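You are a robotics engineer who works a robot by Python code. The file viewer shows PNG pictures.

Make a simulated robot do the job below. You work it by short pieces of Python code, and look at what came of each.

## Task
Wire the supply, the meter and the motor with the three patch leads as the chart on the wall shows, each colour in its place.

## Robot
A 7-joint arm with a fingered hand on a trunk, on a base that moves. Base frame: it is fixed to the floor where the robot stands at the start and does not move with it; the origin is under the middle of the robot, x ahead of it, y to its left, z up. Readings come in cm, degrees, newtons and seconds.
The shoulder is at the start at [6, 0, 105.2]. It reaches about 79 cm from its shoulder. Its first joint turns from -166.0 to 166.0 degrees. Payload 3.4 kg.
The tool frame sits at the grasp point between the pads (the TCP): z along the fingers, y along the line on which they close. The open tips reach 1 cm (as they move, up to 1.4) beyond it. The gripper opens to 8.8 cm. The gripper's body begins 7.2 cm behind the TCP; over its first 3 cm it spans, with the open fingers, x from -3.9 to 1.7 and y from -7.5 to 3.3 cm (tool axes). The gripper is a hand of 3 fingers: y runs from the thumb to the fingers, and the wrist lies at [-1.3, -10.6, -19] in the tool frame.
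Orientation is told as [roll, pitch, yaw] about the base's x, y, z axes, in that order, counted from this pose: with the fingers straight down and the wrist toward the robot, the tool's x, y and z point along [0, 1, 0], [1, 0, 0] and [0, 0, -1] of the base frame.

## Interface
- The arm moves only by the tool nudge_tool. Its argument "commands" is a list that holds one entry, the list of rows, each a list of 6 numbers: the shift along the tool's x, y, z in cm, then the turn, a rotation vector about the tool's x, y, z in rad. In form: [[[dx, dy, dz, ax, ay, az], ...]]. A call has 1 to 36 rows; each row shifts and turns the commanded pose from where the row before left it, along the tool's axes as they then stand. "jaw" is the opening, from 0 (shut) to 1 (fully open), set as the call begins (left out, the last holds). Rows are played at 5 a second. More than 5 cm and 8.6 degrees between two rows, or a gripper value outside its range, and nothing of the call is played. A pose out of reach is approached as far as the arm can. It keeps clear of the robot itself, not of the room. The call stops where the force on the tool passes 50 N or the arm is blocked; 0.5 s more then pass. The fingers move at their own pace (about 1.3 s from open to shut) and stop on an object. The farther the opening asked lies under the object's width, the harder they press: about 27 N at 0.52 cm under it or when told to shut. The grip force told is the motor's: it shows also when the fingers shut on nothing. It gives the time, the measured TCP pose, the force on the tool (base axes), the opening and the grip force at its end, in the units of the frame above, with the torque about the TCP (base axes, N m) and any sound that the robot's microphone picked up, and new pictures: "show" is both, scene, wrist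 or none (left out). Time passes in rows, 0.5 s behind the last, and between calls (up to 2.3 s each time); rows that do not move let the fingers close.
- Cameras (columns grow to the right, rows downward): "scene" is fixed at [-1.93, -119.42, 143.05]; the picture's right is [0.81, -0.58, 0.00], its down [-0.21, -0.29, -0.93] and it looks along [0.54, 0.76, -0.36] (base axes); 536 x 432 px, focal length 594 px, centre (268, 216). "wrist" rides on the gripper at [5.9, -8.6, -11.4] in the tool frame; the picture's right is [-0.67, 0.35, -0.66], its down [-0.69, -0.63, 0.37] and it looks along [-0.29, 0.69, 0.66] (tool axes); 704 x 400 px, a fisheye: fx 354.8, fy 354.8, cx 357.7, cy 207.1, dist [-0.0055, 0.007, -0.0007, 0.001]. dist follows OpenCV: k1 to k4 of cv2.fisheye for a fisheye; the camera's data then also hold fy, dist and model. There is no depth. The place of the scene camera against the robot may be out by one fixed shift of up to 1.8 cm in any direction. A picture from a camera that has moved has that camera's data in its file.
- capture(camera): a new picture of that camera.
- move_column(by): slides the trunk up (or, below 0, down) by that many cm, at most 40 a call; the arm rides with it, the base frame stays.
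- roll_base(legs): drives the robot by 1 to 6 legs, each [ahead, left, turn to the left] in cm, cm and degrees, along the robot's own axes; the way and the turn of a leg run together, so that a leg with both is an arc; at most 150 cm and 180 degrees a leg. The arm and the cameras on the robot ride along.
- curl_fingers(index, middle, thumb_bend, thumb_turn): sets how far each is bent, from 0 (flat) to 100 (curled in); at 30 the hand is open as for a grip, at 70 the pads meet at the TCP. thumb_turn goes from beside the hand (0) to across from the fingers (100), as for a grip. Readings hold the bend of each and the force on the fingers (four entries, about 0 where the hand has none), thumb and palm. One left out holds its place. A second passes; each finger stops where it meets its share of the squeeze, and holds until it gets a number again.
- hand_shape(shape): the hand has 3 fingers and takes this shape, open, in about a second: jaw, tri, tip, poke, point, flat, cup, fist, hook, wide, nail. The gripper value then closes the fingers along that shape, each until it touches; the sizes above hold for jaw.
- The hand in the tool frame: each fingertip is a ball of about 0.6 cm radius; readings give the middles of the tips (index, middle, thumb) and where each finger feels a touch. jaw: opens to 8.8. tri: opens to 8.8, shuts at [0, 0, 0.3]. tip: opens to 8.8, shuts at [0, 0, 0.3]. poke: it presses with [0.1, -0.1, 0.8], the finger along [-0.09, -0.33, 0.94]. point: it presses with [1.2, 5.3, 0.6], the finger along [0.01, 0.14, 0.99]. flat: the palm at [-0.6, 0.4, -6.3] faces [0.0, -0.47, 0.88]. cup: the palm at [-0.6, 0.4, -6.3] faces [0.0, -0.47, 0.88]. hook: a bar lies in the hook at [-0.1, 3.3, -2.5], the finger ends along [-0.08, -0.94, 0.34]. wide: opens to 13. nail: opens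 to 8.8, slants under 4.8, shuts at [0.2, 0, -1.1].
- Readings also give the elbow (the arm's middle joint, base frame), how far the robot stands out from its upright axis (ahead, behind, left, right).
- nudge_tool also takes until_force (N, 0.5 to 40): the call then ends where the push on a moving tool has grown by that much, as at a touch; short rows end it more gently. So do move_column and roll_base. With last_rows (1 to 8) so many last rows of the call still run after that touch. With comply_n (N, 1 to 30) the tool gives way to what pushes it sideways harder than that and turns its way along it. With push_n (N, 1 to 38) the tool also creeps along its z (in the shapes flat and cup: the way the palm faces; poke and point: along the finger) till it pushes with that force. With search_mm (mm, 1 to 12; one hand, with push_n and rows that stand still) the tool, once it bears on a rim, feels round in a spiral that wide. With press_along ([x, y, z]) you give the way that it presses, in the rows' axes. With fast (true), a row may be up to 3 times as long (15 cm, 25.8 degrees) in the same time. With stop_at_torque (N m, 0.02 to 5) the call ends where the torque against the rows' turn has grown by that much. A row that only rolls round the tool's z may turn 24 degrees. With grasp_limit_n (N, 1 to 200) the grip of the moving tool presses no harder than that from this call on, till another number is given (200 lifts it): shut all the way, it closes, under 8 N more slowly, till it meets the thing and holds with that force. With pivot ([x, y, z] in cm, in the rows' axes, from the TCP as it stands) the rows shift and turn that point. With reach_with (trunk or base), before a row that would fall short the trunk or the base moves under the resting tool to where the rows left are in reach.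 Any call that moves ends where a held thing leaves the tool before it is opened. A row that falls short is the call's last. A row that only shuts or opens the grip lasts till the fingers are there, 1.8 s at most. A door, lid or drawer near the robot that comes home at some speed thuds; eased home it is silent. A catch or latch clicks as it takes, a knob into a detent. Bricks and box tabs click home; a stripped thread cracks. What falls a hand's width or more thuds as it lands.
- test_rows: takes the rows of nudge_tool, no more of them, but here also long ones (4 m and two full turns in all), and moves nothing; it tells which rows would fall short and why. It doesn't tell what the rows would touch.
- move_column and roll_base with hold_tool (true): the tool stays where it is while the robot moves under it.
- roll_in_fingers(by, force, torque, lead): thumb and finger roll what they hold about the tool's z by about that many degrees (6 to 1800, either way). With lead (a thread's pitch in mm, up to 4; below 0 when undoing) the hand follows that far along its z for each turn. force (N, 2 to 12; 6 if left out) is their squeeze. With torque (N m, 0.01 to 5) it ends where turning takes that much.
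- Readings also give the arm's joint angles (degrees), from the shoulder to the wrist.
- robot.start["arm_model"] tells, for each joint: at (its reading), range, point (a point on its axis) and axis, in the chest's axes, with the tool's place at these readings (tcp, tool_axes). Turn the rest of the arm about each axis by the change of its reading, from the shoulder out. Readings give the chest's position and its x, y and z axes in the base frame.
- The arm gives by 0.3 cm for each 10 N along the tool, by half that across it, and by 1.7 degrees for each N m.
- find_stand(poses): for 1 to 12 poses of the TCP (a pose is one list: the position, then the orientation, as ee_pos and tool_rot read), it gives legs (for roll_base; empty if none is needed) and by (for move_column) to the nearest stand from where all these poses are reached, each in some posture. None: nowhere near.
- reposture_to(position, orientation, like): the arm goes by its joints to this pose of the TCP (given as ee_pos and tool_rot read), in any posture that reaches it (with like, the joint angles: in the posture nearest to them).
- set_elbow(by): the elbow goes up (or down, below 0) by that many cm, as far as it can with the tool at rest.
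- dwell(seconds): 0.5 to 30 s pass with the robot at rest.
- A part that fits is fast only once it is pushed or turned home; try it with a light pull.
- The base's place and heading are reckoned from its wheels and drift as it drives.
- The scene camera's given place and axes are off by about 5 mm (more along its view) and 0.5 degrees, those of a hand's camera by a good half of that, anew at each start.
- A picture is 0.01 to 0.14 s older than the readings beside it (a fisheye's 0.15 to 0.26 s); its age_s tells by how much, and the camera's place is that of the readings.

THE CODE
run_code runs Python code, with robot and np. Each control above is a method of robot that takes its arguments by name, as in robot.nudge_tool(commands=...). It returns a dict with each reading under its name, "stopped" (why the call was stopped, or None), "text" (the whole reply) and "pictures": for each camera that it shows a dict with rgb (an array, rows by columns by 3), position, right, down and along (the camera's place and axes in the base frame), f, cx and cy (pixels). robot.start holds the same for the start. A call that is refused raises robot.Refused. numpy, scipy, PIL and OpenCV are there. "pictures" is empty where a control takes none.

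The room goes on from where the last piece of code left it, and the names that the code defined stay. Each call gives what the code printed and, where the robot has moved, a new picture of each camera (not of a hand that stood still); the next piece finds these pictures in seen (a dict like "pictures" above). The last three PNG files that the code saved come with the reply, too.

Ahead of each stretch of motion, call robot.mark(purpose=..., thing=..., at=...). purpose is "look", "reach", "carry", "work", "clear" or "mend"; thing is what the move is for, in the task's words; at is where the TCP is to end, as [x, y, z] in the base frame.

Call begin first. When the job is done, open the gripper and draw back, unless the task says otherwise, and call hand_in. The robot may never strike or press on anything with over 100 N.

Request:
begin()

```text
The code runs in /workdir/runs/start0.
t: 0.0
ee_pos: [41.79, 20.55, 119.11]
tool_rot: [0.0, -0.1, 0.1]
force: [0.0, 0.6, -0.6]
wrist_torque: [-0.01, 0.01, 0.04]
finger_gap: 8.73
grasp_force: 0.2
shape: jaw
bend: [30.0, 30.0, 30.0, 97.0]
finger forces: [0.0, 0.0, 0.0, 0.0, 0.1, 0.0]
fingertips: [[0.44, 4.98, 0.19], [-0.89, 4.99, 0.23], [0.02, -5.04, 0.13]]
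joint angles: [-41.3, -4.9, -3.7, 88.6, -23.7, 67.2, 41.0]
elbow: [6.76, 0.67, 131.14]
trunk travel left (down, up): [-52.5, 6.5]
robot x, y, heading: [-0.26, -0.28, 0.1]
stands out: [48.2, 24.5, 28.3, 23.6]
chest position: [0.01, 0.05, 105.11]
chest axes: [[1.0, 0.0, 0.0005], [0.0, 1.0, -0.0008], [-0.0005, 0.0008, 1.0]]
at 0 s; pictures: scene, wrist
```

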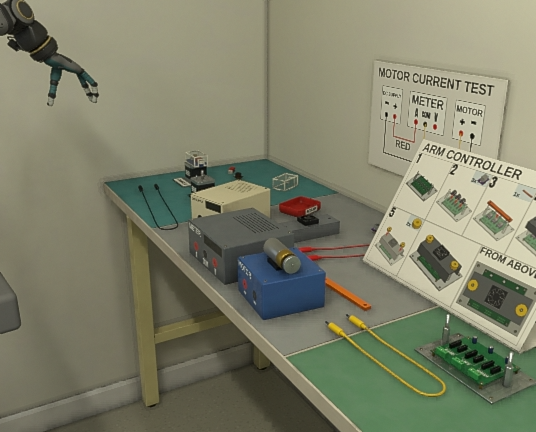

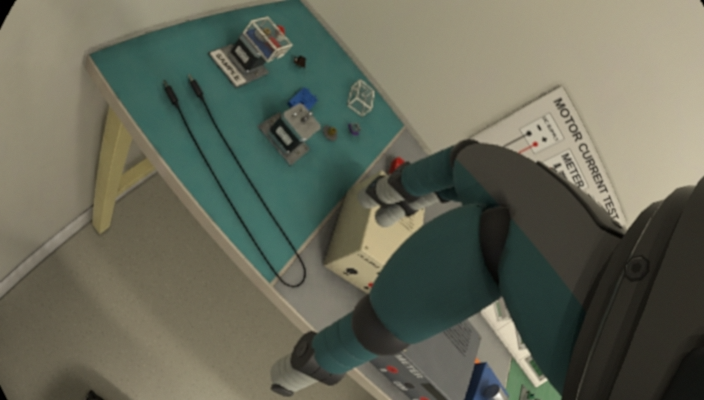

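```python
import numpy as np, cv2
from PIL import Image
S=robot.start
print(S.keys())
for k,v in S.items():
    if k not in('pictures','text'): print(k,v)
for c,p in S['pictures'].items():
    print(c,{k:v for k,v in p.items() if k!='rgb'},p['rgb'].shape)
def save(img,name,box=None,s=3):
    if box is not None:
        x0,y0,x1,y1=box; img=img[y0:y1,x0:x1]
    im=cv2.resize(img,None,fx=s,fy=s,interpolation=cv2.INTER_CUBIC)
    Image.fromarray(im).save(name)
sc=S['pictures']['scene']['rgb']; wr=S['pictures']['wrist']['rgb']
save(sc,'a.png',(360,50,536,200),7)
save(sc,'b.png',(120,140,400,360),5)
save(wr,'c.png',None,2)
```

```text
dict_keys(['stopped', 'text', 't', 'ee_pos', 'tool_rot', 'force', 'wrist_torque', 'finger_gap', 'grasp_force', 'shape', 'bend', 'finger forces', 'fingertips', 'joint angles', 'elbow', 'trunk travel left (down, up)', 'robot x, y, heading', 'stands out', 'chest position', 'chest axes', 'pictures', 'arm_model'])
stopped None
t 0.0
ee_pos [41.79, 20.55, 119.11]
tool_rot [0.0, -0.1, 0.1]
force [0.0, 0.6, -0.6]
wrist_torque [-0.01, 0.01, 0.04]
finger_gap 8.73
grasp_force 0.2
shape jaw
bend [30.0, 30.0, 30.0, 97.0]
finger forces [0.0, 0.0, 0.0, 0.0, 0.1, 0.0]
fingertips [[0.44, 4.98, 0.19], [-0.89, 4.99, 0.23], [0.02, -5.04, 0.13]]
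joint angles [-41.3, -4.9, -3.7, 88.6, -23.7, 67.2, 41.0]
elbow [6.76, 0.67, 131.14]
trunk travel left (down, up) [-52.5, 6.5]
robot x, y, heading [-0.26, -0.28, 0.1]
stands out [48.2, 24.5, 28.3, 23.6]
chest position [0.01, 0.05, 105.11]
chest axes [[1.0, 0.0, 0.0005], [0.0, 1.0, -0.0008], [-0.0005, 0.0008, 1.0]]
arm_model {'at': [-41.26, -4.89, -3.73, 88.59, -23.73, 67.24, 41.02], 'range': [[-164.0, 164.0], [-84.0, 118.0], [-147.0, 147.0], [2.0, 147.0], [-164.0, 164.0], [-115.0, 115.0], [-172.0, 172.0]], 'point': [[6.05, -0.07, -15.32], [6.06, -0.08, 0.03], [5.56, -0.53, 7.82], [7.11, 0.51, 26.27], [14.67, 6.28, 30.76], [31.32, 19.06, 33.08], [35.53, 19.07, 27.48]], 'axis': [[-0.0005, 0.0008, -1.0], [-0.6594, 0.7518, 0.0009], [-0.0635, -0.057, 0.9964], [-0.6093, 0.7929, 0.0065], [0.7886, 0.6051, 0.1096], [-0.5244, 0.7548, -0.394], [0.6013, 0.0007, -0.799]], 'slides': [False, False, False, False, False, False, False], 'tcp': [41.9, 20.35, 14.09], 'tool_axes': [[0.0, 1.0, 0.0008], [1.0, 0.0, -0.0007], [-0.0007, 0.0008, -1.0]]}
scene {'position': array([  -1.93, -119.42,  143.05]), 'right': array([ 0.8132, -0.5821,  0.    ]), 'down': array([-0.2107, -0.2943, -0.9322]), 'along': array([ 0.5426,  0.758 , -0.3619]), 'f': 593.5, 'cx': 268.0, 'cy': 216.0, 'age_s': 0.073} (432, 536, 3)
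wrist {'position': array([ 33.13,  26.43, 130.74]), 'right': array([ 0.3495, -0.6688,  0.6562]), 'down': array([-0.6281, -0.6869, -0.3656]), 'along': array([ 0.6951, -0.2844, -0.6602]), 'f': 354.8, 'cx': 357.7, 'cy': 207.1, 'fy': 354.8, 'dist': array([-0.0055,  0.007 , -0.0007,  0.001 ]), 'model': 'fisheye', 'age_s': 0.233} (400, 704, 3)
at 0 s; pictures: a.png, b.png, c.png
```

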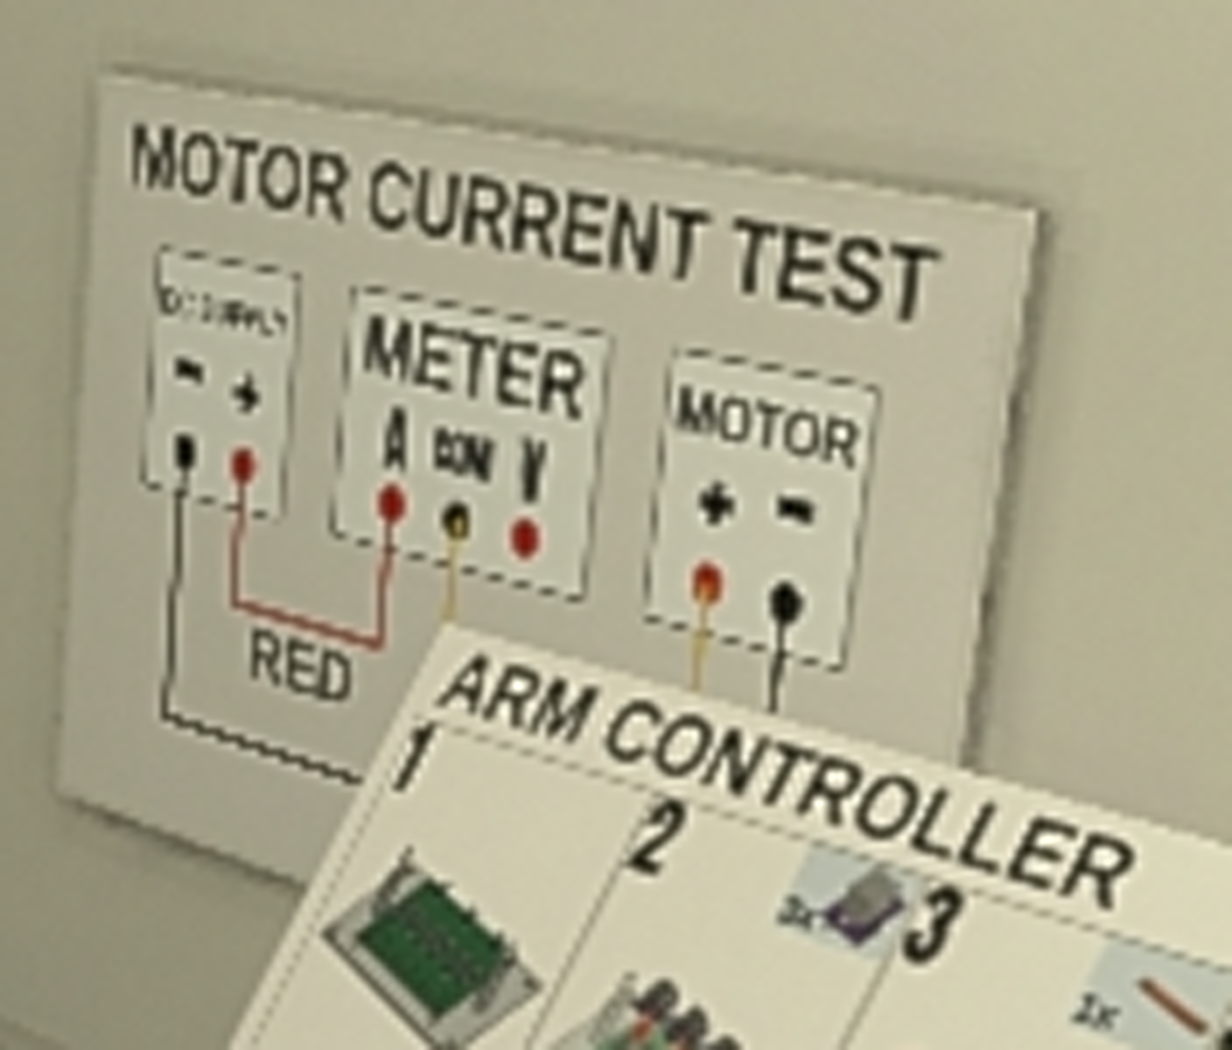

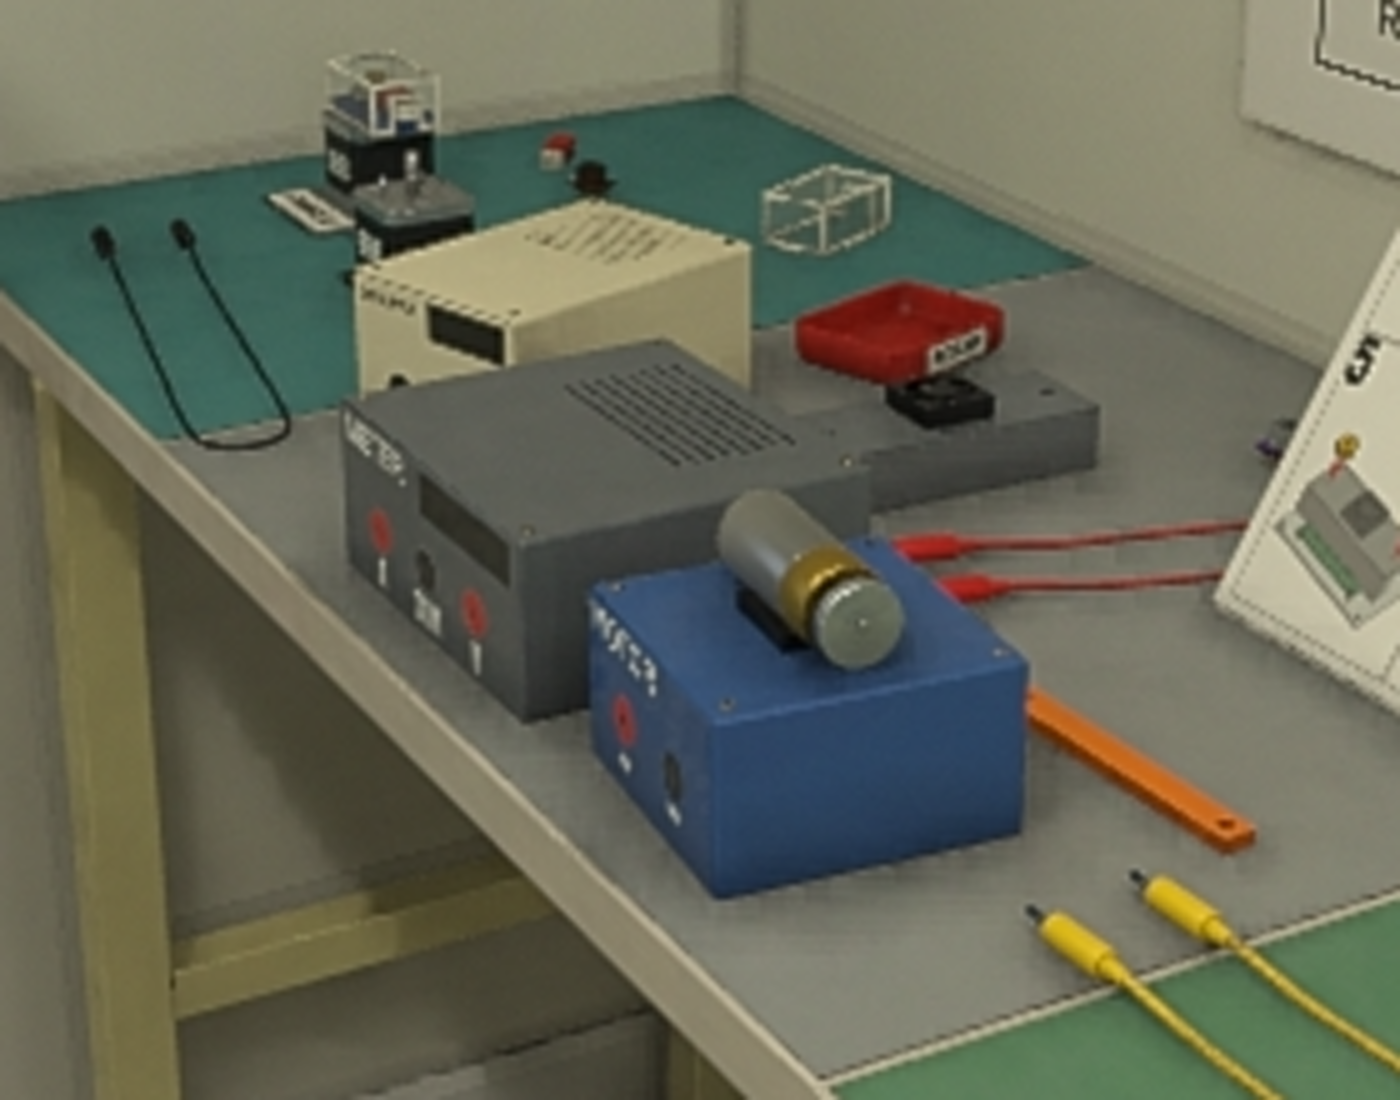

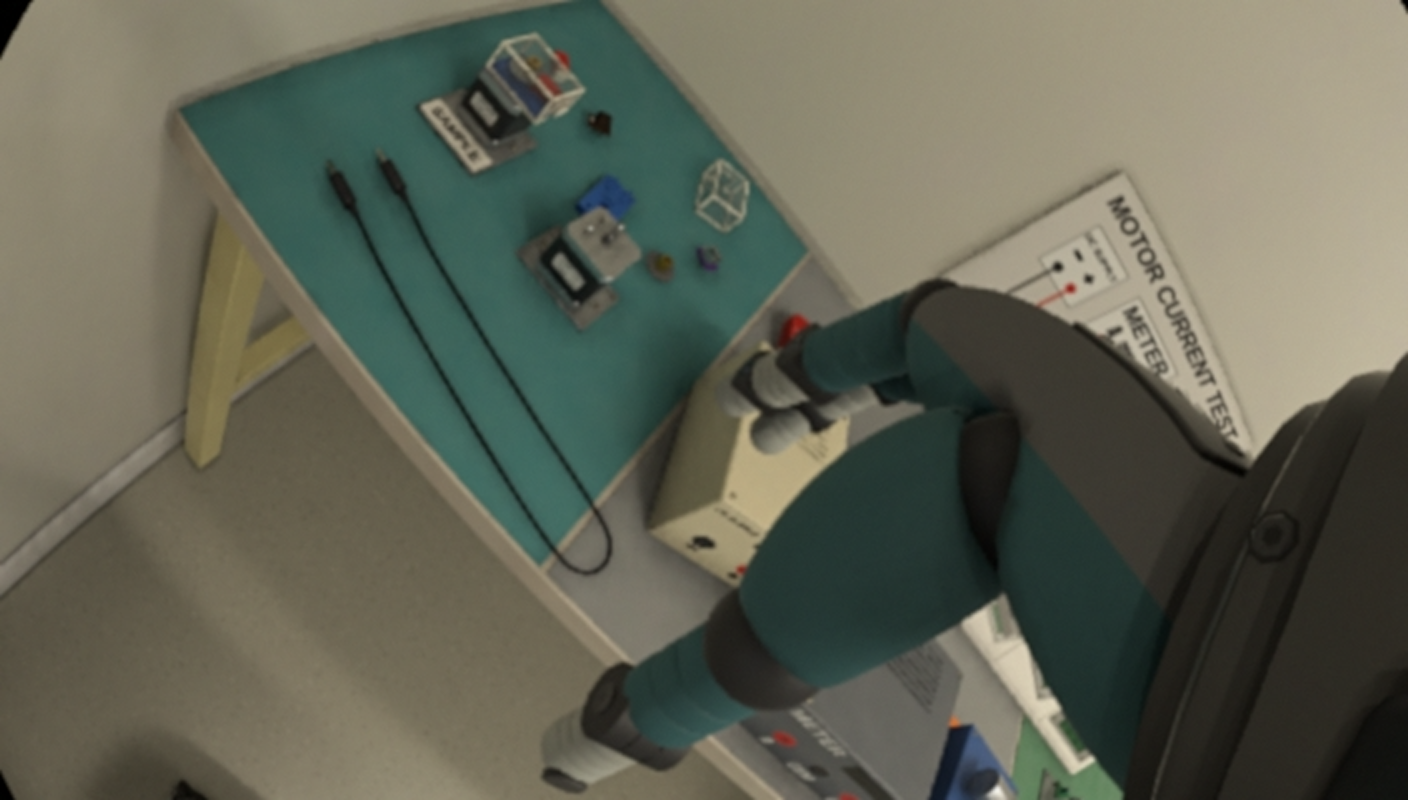

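```python
from scipy.spatial.transform import Rotation as Rot
def ray(p,u,v):
    if p.get('model')=='fisheye':
        K=np.array([[p['f'],0,p['cx']],[0,p['fy'],p['cy']],[0,0,1]])
        xd=(u-p['cx'])/p['f']; yd=(v-p['cy'])/p['fy']; td=np.hypot(xd,yd); k=p['dist']; t=td
        for _ in range(20):
            t=td/(1+k[0]*t**2+k[1]*t**4+k[2]*t**6+k[3]*t**8)
        d=np.array([xd/td*np.sin(t),yd/td*np.sin(t),np.cos(t)]) if td>1e-9 else np.array([0,0,1.])
    else:
        d=np.array([(u-p['cx'])/p['f'],(v-p['cy'])/p['f'],1.])
    w=d[0]*np.array(p['right'])+d[1]*np.array(p['down'])+d[2]*np.array(p['along'])
    return np.array(p['position'],float),w/np.linalg.norm(w)
def proj(p,X):
    d=np.array(X,float)-p['position']; x,y,z=d@p['right'],d@p['down'],d@p['along']
    if p.get('model')=='fisheye':
        r=np.hypot(x,y); t=np.arctan2(r,z); k=p['dist']; td=t*(1+k[0]*t**2+k[1]*t**4+k[2]*t**6+k[3]*t**8)
        return np.array([p['cx']+p['f']*td*x/r,p['cy']+p['fy']*td*y/r])
    return np.array([p['cx']+p['f']*x/z,p['cy']+p['f']*y/z])
def tri(obs):
    A=np.zeros((3,3));b=np.zeros(3);R=[]
    for p,u,v in obs:
        o,d=ray(p,u,v);M=np.eye(3)-np.outer(d,d);A+=M;b+=M@o;R.append((o,M))
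    X=np.linalg.solve(A,b)
    return X.round(2),[round(float(np.linalg.norm(M@(X-o))),2) for o,M in R]
def onz(p,u,v,z):
    o,d=ray(p,u,v);return (o+d*(z-o[2])/d[2]).round(2)
P0s=S['pictures']['scene'];P0w=S['pictures']['wrist']
def b(u,v): return (120+(u+.5)/5-.5,140+(v+.5)/5-.5)
def c(u,v): return ((u+.5)/2-.5,(v+.5)/2-.5)
print('blackL',tri([(P0s,*b(103,243)),(P0w,*c(342,190))]))
print('blackR',tri([(P0s,*b(182,235)),(P0w,*c(392,178))]))
print('matcorner',tri([(P0s,*b(160,440)),(P0w,*c(543,567))]))
print('matcorner back',tri([(P0s,*b(1090,262)),(P0w,*c(808,250))]))
print('far back corner',tri([(P0s,*b(735,95)),(P0w,*c(598,0))]))
print('meterA',tri([(P0s,*b(380,532)),(P0w,*c(784,739))]))
print('meterCOM',tri([(P0s,*b(427,572)),(P0w,*c(818,771))]))
print('table corner',tri([(P0s,104,181),(P0w,*c(178,108))]))
print('supply top corner',tri([(P0s,*b(356,272)),(P0w,*c(718,500))]))
```

```text
blackL (array([67.57, 44.69, 85.12]), [0.55, 0.55])
blackR (array([72.14, 43.1 , 85.24]), [0.57, 0.57])
matcorner (array([56.29, 13.02, 85.07]), [0.31, 0.31])
matcorner back (array([114.99,   7.08,  85.24]), [0.74, 0.74])
far back corner (array([120.42,  51.78,  84.78]), [0.89, 0.89])
meterA (array([ 55.81, -11.12,  88.73]), [0.19, 0.19])
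meterCOM (array([ 55.27, -16.16,  88.76]), [0.13, 0.13])
table corner (array([61.71, 59.92, 84.4 ]), [0.39, 0.39])
supply top corner (array([65.04,  7.33, 94.13]), [0.32, 0.32])
at 0 s; pictures: none, as the robot has not moved
```

```python
def projN(p,X):
    d=X-p['position']; x,y,z=d@p['right'],d@p['down'],d@p['along']
    if p.get('model')=='fisheye':
        r=np.hypot(x,y)+1e-9; t=np.arctan2(r,z); k=p['dist']; td=t*(1+k[0]*t**2+k[1]*t**4+k[2]*t**6+k[3]*t**8)
        return p['cx']+p['f']*td*x/r,p['cy']+p['fy']*td*y/r
    z=np.where(z>0,z,1e-6)
    return p['cx']+p['f']*x/z,p['cy']+p['f']*y/z
def top(p,z,x0,x1,y0,y1,s,name,g=10):
    xs=np.arange(x1,x0,-1/s); ys=np.arange(y1,y0,-1/s)
    Y,X=np.meshgrid(ys,xs)
    u,v=projN(p,np.stack([X,Y,np.full_like(X,z)],-1))
    im=cv2.remap(p['rgb'],u.astype('f4'),v.astype('f4'),cv2.INTER_CUBIC).copy()
    ov=im.copy()
    for x in np.arange(np.ceil(x0/g)*g,x1,g):
        r=int(round((x1-x)*s)); cv2.line(ov,(0,r),(im.shape[1],r),(255,255,255),1); cv2.putText(im,'%g'%x,(2,r-2),0,.45,(255,255,0),1); cv2.putText(ov,'%g'%x,(2,r-2),0,.45,(255,255,0),1)
    for y in np.arange(np.ceil(y0/g)*g,y1,g):
        r=int(round((y1-y)*s)); cv2.line(ov,(r,0),(r,im.shape[0]),(255,255,255),1); cv2.putText(im,'%g'%y,(r+2,12),0,.45,(255,255,0),1); cv2.putText(ov,'%g'%y,(r+2,12),0,.45,(255,255,0),1)
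    im=cv2.addWeighted(im,.75,ov,.25,0)
    Image.fromarray(im).save(name); return im
top(P0s,85,35,125,-90,65,9,'a.png');top(P0w,85,35,125,-90,65,9,'b.png')
for n,uv,z in [('yelL tip',b(1030,910),85.6),('yelL rear',b(1118,972),85.6),('yelR tip',b(1133,877),85.6),('yelR rear',b(1228,938),85.6),('red1 rear',b(965,546),85.6),('red1 front',b(897,548),85.6),('red2 rear',b(1010,586),85.6),('red2',b(945,590),85.6),
 ('motor fr',b(720,897),85),('motor fl',b(593,750),85),('motor br',b(1022,830),85),('meter fr',b(527,720),85),('meter fl',b(349,565),85),('motor+',b(623,720),88.7),('motor-',b(672,778),88.7),('V',b(474,613),88.7),('yel loop',(440,394),85.2),('board',b(1215,605),85)]:
    print(n,onz(P0s,*uv,z))
save(sc,'c.png',(300,200,536,432),5)
```

```text
yelL tip [ 61.65 -48.76  85.6 ]
yelL rear [ 61.45 -53.73  85.6 ]
yelR tip [ 66.31 -49.22  85.6 ]
yelR rear [ 66.2  -54.37  85.6 ]
red1 rear [ 80.35 -22.42  85.6 ]
red1 front [ 77.62 -20.75  85.6 ]
red2 rear [ 79.2  -27.01  85.6 ]
red2 [ 76.53 -25.62  85.6 ]
motor fr [ 53.5  -40.58  85.  ]
motor fl [ 55.89 -28.15  85.  ]
motor br [ 65.92 -43.35  85.  ]
meter fr [ 55.08 -24.34  85.  ]
meter fl [56.47 -6.34 85.  ]
motor+ [ 54.5  -32.59  88.7 ]
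motor- [ 53.43 -37.56  88.7 ]
V [ 54.71 -20.89  88.7 ]
yel loop [ 62.56 -74.24  85.2 ]
board [ 86.28 -32.99  85.  ]
at 0 s; pictures: a.png, b.png, c.png
```

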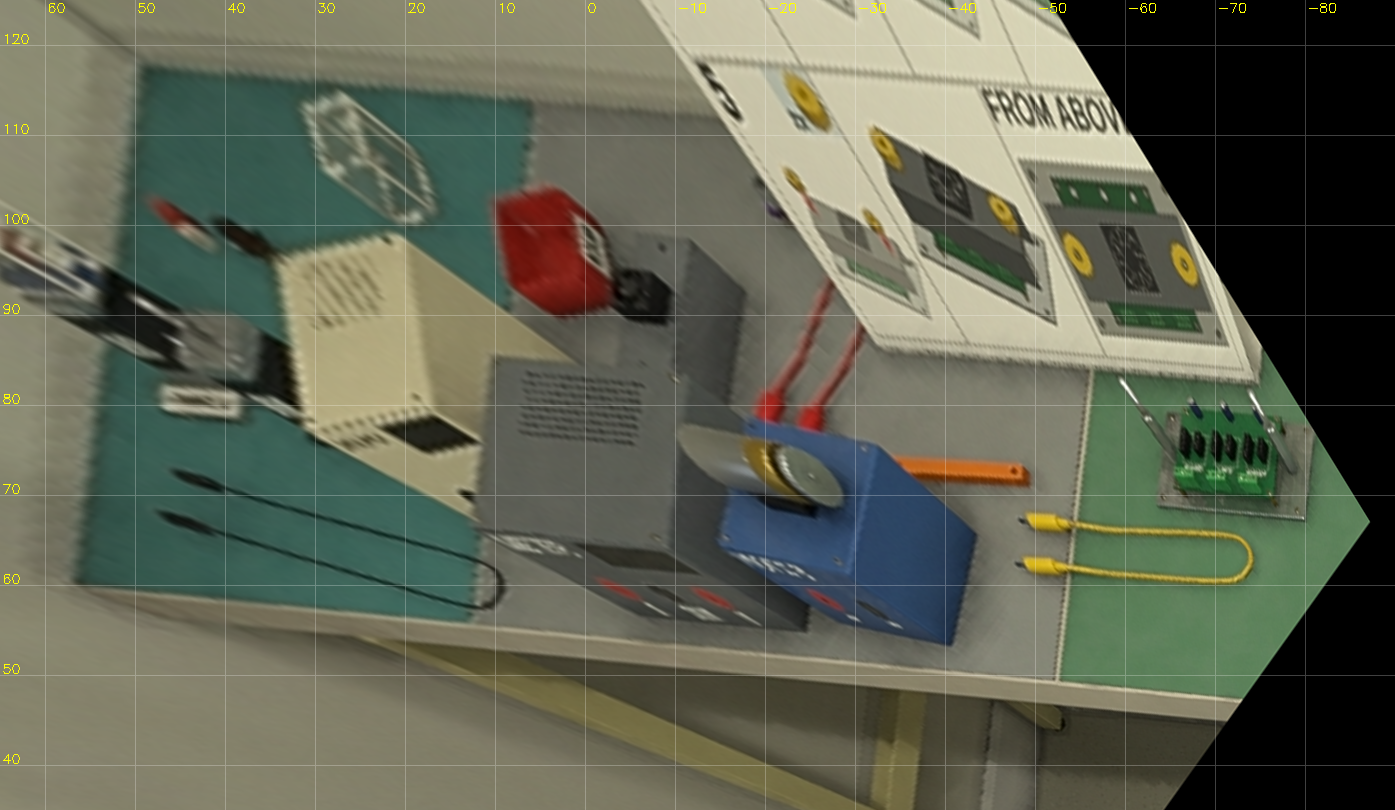

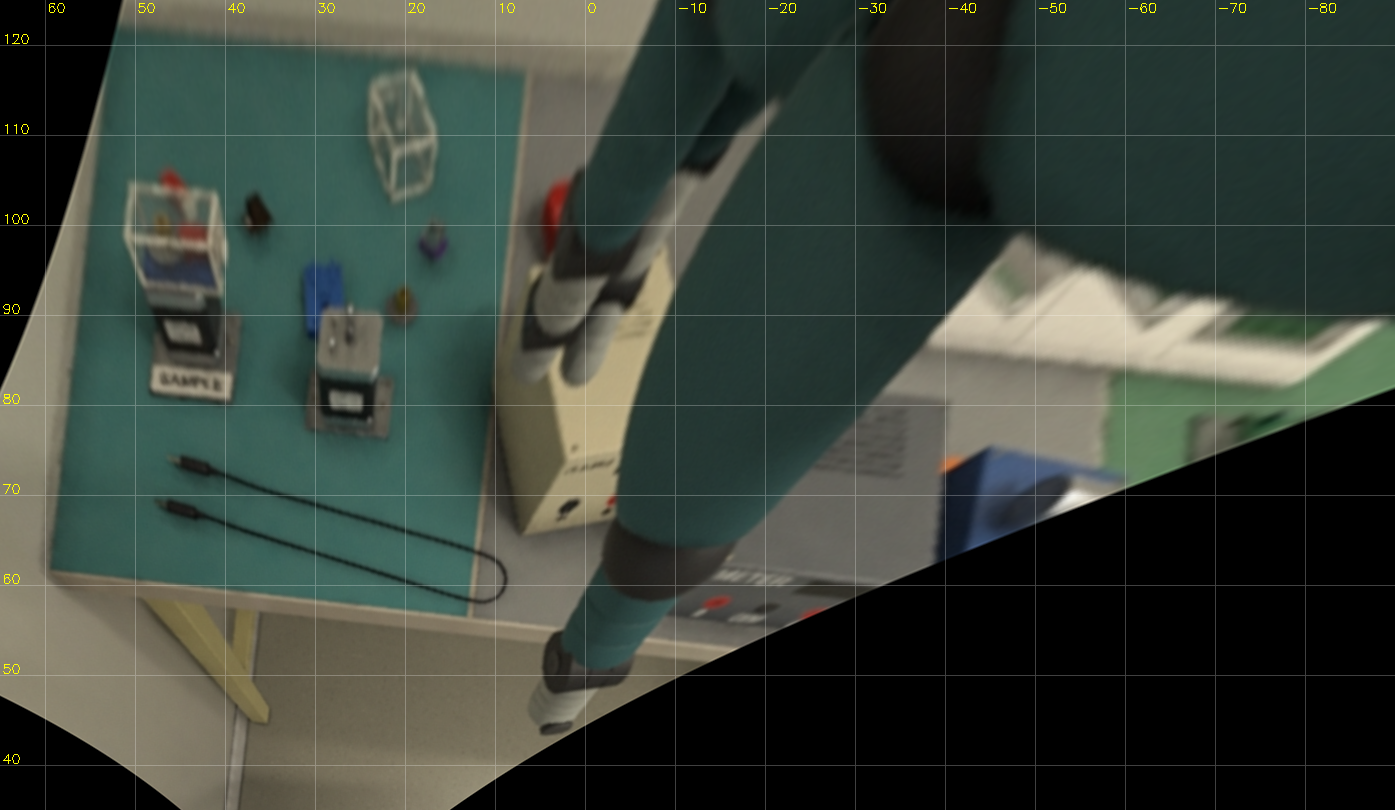

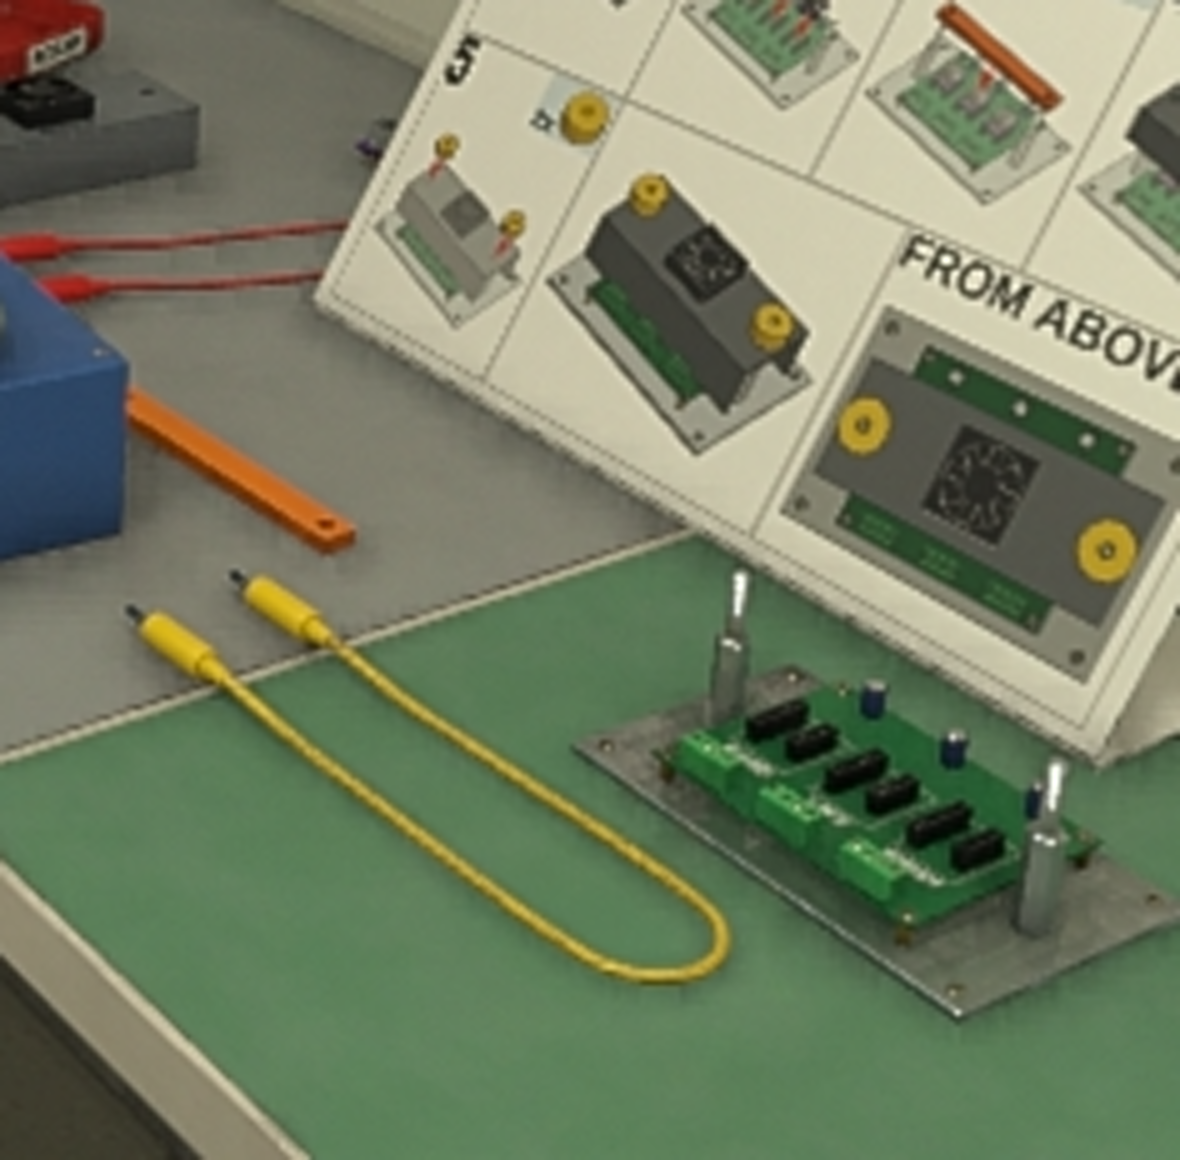

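```python
R0=np.array([[0,1,0],[1,0,0],[0,0,-1.]]).T
def R_of(rpy): return Rot.from_euler('xyz',rpy,degrees=True).as_matrix()@R0
def rpy_of(R): return Rot.from_matrix(R@R0.T).as_euler('xyz',degrees=True)
def Rg(head,tilt=0,lean=0):
    # plug axis heading (deg), hand tilted back by tilt, leaned about the plug axis by lean (+ = wrist to the plug's left)
    h=np.radians(head);t=np.radians(tilt);a=np.array([np.cos(h),np.sin(h),0]);up=np.array([0,0,1.])
    x=a*np.cos(t)+up*np.sin(t);z=a*np.sin(t)-up*np.cos(t);y=np.cross(z,x)
    return Rot.from_rotvec(-a*np.radians(lean)).as_matrix()@np.stack([x,y,z],1)
R=R_of(S['tool_rot']);p=np.array(S['ee_pos'])
print('cam in tool',R.T@(P0w['position']-p),R.T@P0w['right'],R.T@P0w['down'],R.T@P0w['along'])
def pose(p,R): return [float(v) for v in list(p)+list(rpy_of(R))]
for t in (0,15,35):
    ps=[pose([68,44.3,86],Rg(75,t)),pose([72.5,42.8,86],Rg(75,t)),pose([62.5,2,88.7],Rg(-6,t)),pose([51,-37,88.7],Rg(-11,t)),pose([44,-36,92],Rg(-11,t))]
    print(t,robot.find_stand(poses=ps)['text'])
    ps=[pose([61.5,-51.5,86],Rg(90,t)),pose([66.3,-52,86],Rg(90,t)),pose([62.5,-2,88.7],Rg(-6,t)),pose([52,-32,88.7],Rg(-11,t)),pose([79,-22,86],Rg(150,t)),pose([78,-26,86],Rg(150,t)),pose([53,-11,88.7],Rg(-6,t))]
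    print(t,robot.find_stand(poses=ps)['text'])
save(sc,'a.png',(0,0,130,130),8)
save(wr,'b.png',(300,150,480,400),5)
```

```text
cam in tool [  5.89510559  -8.62941294 -11.6450789 ] [-0.66940897  0.34947695 -0.65559105] [-0.68580271 -0.62993504  0.36450111] [-0.28561274  0.69344925  0.6614113 ]
0 legs: [[30.0, 7.5, 0.0]]
by: 0.0
0 legs: [[22.5, -22.5, 0.0]]
by: 0.0
15 legs: [[22.5, 7.5, 0.0]]
by: 0.0
15 legs: [[30.0, -22.5, 0.0]]
by: -20.0
35 legs: [[15.0, 7.5, 0.0]]
by: 0.0
35 legs: [[30.0, -37.5, 0.0]]
by: -20.0
at 0 s; pictures: scene, wrist, a.png, b.png
```

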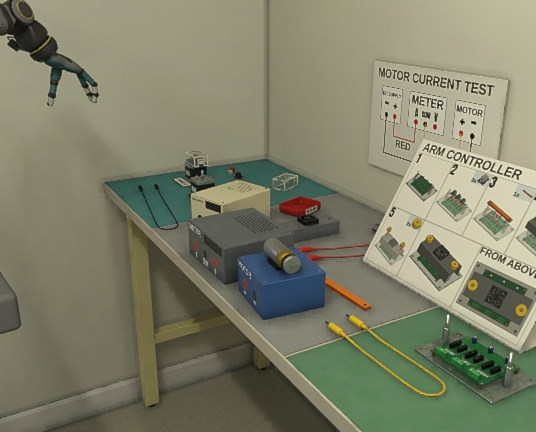

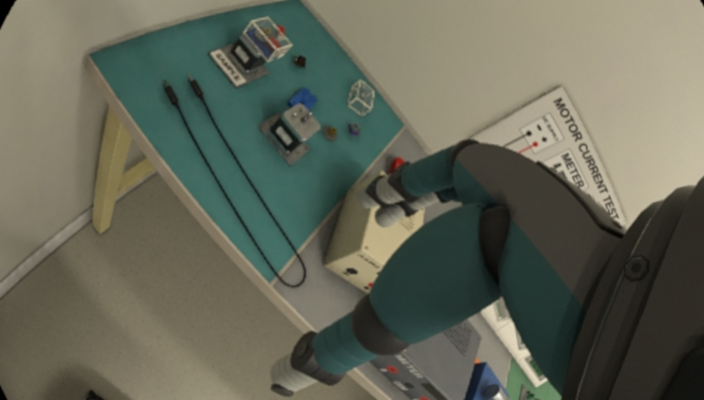

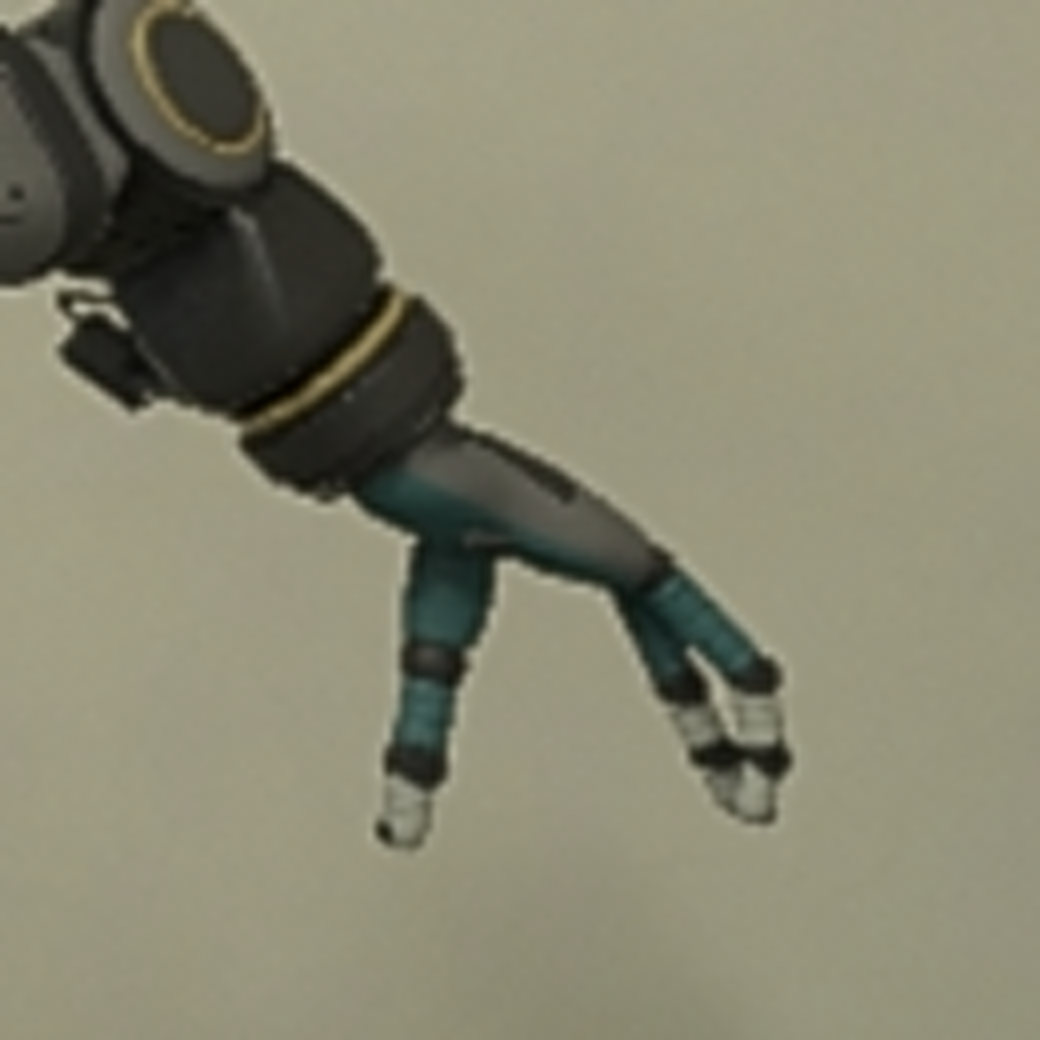

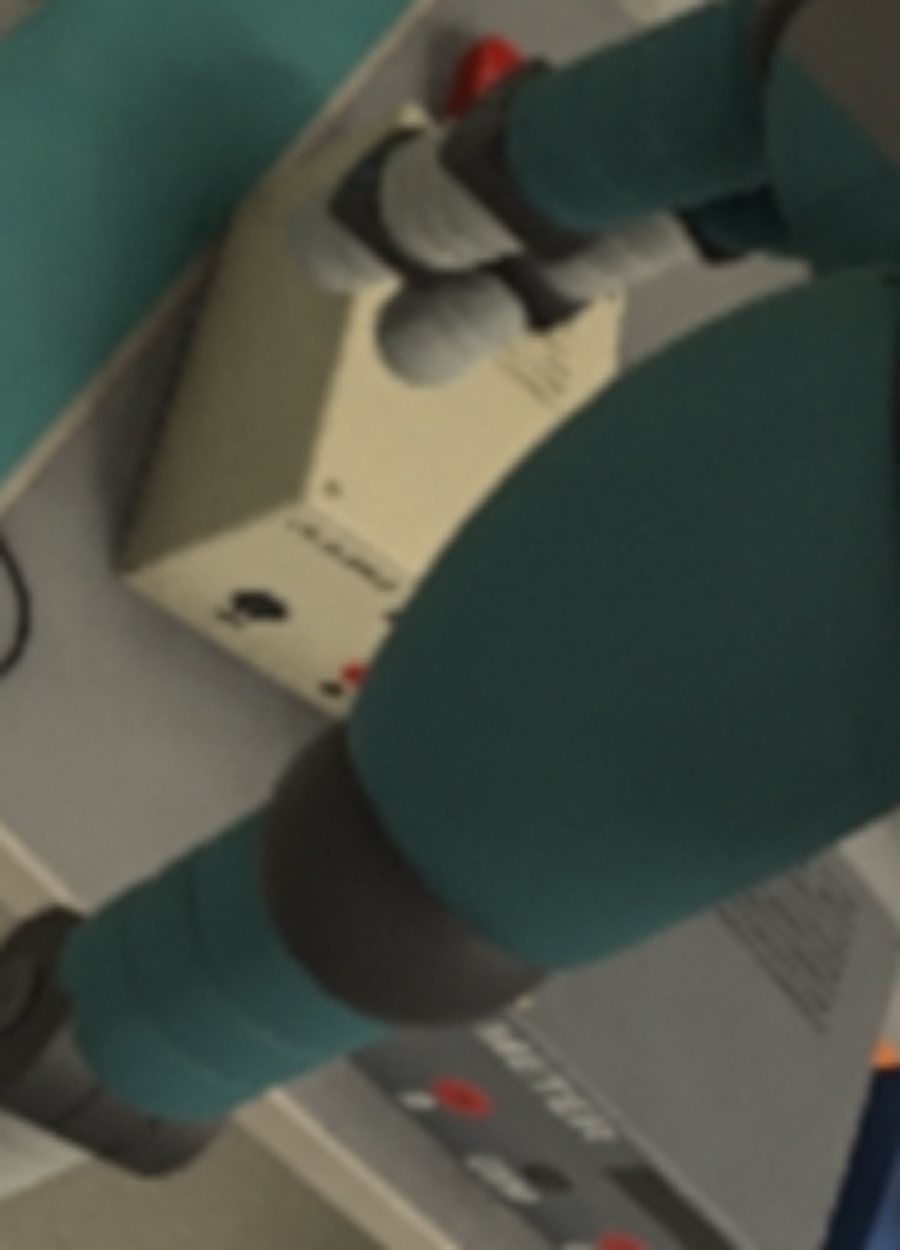

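```python
from scipy.optimize import least_squares
AM=S['arm_model'];q0=np.array(AM['at']);PT=np.array(AM['point']);AX=np.array(AM['axis']);AX/=np.linalg.norm(AX,axis=1)[:,None];RG=np.array(AM['range'])
T0p=np.array(AM['tcp']);T0R=np.array(AM['tool_axes']).T
def fk(q,chest=(0,0,105.1),head=0,pts=False):
    R=np.eye(3);t=np.zeros(3);L=[]
    for i in range(7):
        L.append(R@PT[i]+t)
        Ri=Rot.from_rotvec(AX[i]*np.radians(q[i]-q0[i])).as_matrix()
        t=t+R@(PT[i]-Ri@PT[i]);R=R@Ri
    H=Rot.from_euler('z',head,degrees=True).as_matrix()
    if pts: return np.array(L)@H.T+chest
    return H@(R@T0p+t)+chest,H@R@T0R
def ik(p,R,q,chest,head=0,w=.002):
    q=np.clip(np.array(q,float),RG[:,0]+1,RG[:,1]-1)
    def f(x):
        a,B=fk(x,chest,head);return np.r_[a-p,20*Rot.from_matrix(B@R.T).as_rotvec(),w*(x-q)]
    s=least_squares(f,q,bounds=(RG[:,0],RG[:,1]));return s.x,np.linalg.norm(s.fun[:6])
np.set_printoptions(suppress=True,precision=2,linewidth=150)
def chain(seq,chest,q,head=0):
    for n,p,R in seq:
        q,e=ik(np.array(p,float),R,q,np.array(chest,float),head);print('%8s'%n,q.round(0),'err %.2f'%e,'elbow',fk(q,np.array(chest,float),head,True)[3].round(0))
    return q
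for t in (10,30):
  for ch in ([16,12,105.1],[20,10,105.1]):
    print(t,ch)
    chain([('b1',[68,44.3,86],Rg(75,t)),('s- pre',[54,3,89],Rg(-6,t)),('s-',[62.5,2,88.7],Rg(-6,t)),('b2',[72.5,42.8,86],Rg(75,t)),('m- pre',[43,-35,89],Rg(-11,t)),('m-',[51,-37,88.7],Rg(-11,t))],ch,q0)
o,d=ray(P0s,19,330);print([ (o+d*(y-o[1])/d[1]).round(1) for y in (-15,-10,0,10,15)])
o,d=ray(P0s,17,296);print([ (o+d*(y-o[1])/d[1]).round(1) for y in (-15,-10,0,10,15)])
save(sc,'a.png',(0,230,200,432),5)
```

```text
10 [16, 12, 105.1]
      b1 [-58.  45. -22.  87. -28.  26.  87.] err 0.00 elbow [ 34.  29. 121.]
  s- pre [-74.  28. -75. 135. -19.  35. 117.] err 0.00 elbow [ 29.  24. 128.]
      s- [-51.  39. -58. 114.  -9.  39. 108.] err 0.00 elbow [ 35.  24. 124.]
      b2 [-53.  51. -25.  78. -15.  26.  72.] err 0.00 elbow [ 36.  29. 119.]
  m- pre [ 35.  32. -33. 105.  -5.  12.  51.] err 0.00 elbow [ 34.   1. 126.]
      m- [ 32.  44. -32.  88.  -3.  22.  57.] err 0.00 elbow [ 38.  -0. 122.]
10 [20, 10, 105.1]
      b1 [-65.  43. -24.  92. -32.  27.  95.] err 0.00 elbow [ 36.  27. 122.]
  s- pre [-52.   3. -43. 143. -51.  50. 148.] err 0.00 elbow [ 30.  11. 131.]
      s- [-40.  21. -37. 124. -38.  45. 133.] err 0.00 elbow [ 36.  16. 129.]
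      b2 [-48.  45.  -8.  85. -44.  30.  96.] err 0.00 elbow [ 40.  25. 121.]
  m- pre [ 45.  24. -24. 115. -34.   9.  72.] err 0.00 elbow [ 35.  -1. 128.]
      m- [ 41.  34. -20. 100. -30.  18.  76.] err 0.00 elbow [ 38.  -2. 125.]
30 [16, 12, 105.1]
      b1 [-61.  42. -29. 102.   7.  -3.  64.] err 0.00 elbow [ 33.  28. 122.]
  s- pre [-91.  51. -86. 147.  24.  15.  98.] err 0.43 elbow [ 25.  32. 121.]
      s- [-71.  54. -76. 129.  25.  17.  95.] err 0.00 elbow [ 32.  31. 120.]
      b2 [-48.  45. -21.  93.  -4.  -1.  69.] err 0.00 elbow [ 37.  27. 121.]
  m- pre [ 42.  30. -31. 115. -54. -15. 106.] err 0.01 elbow [ 32.   0. 126.]
      m- [ 46.  37. -18. 101. -54.  -3. 110.] err 0.00 elbow [ 34.  -2. 124.]
30 [20, 10, 105.1]
      b1 [ -24.   38.   22.  107. -110.   28.  162.] err 0.01 elbow [ 42.  19. 124.]
  s- pre [-86.  13. -71. 147. -57.  41. 172.] err 2.87 elbow [ 30.  17. 130.]
      s- [-69.  26. -63. 138. -56.  25. 168.] err 0.00 elbow [ 34.  21. 128.]
      b2 [-72.  49. -43. 100. -70.  -8. 151.] err 0.00 elbow [ 35.  29. 120.]
  m- pre [ 13.  52. -72. 123. -58. -43. 130.] err 0.00 elbow [ 46.   2. 120.]
      m- [ 11.  55. -66. 111. -63. -32. 144.] err 0.00 elbow [ 47.   3. 119.]
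[array([ 15.8, -15. ,  83.3]), array([ 16.7, -10. ,  80.5]), array([18.4,  0. , 74.7]), array([20.1, 10. , 69. ]), array([20.9, 15. , 66.2])]
[array([ 16.5, -15. ,  90.3]), array([ 17.4, -10. ,  87.7]), array([19.2,  0. , 82.7]), array([20.9, 10. , 77.6]), array([21.8, 15. , 75.1])]
at 0 s; pictures: a.png
```

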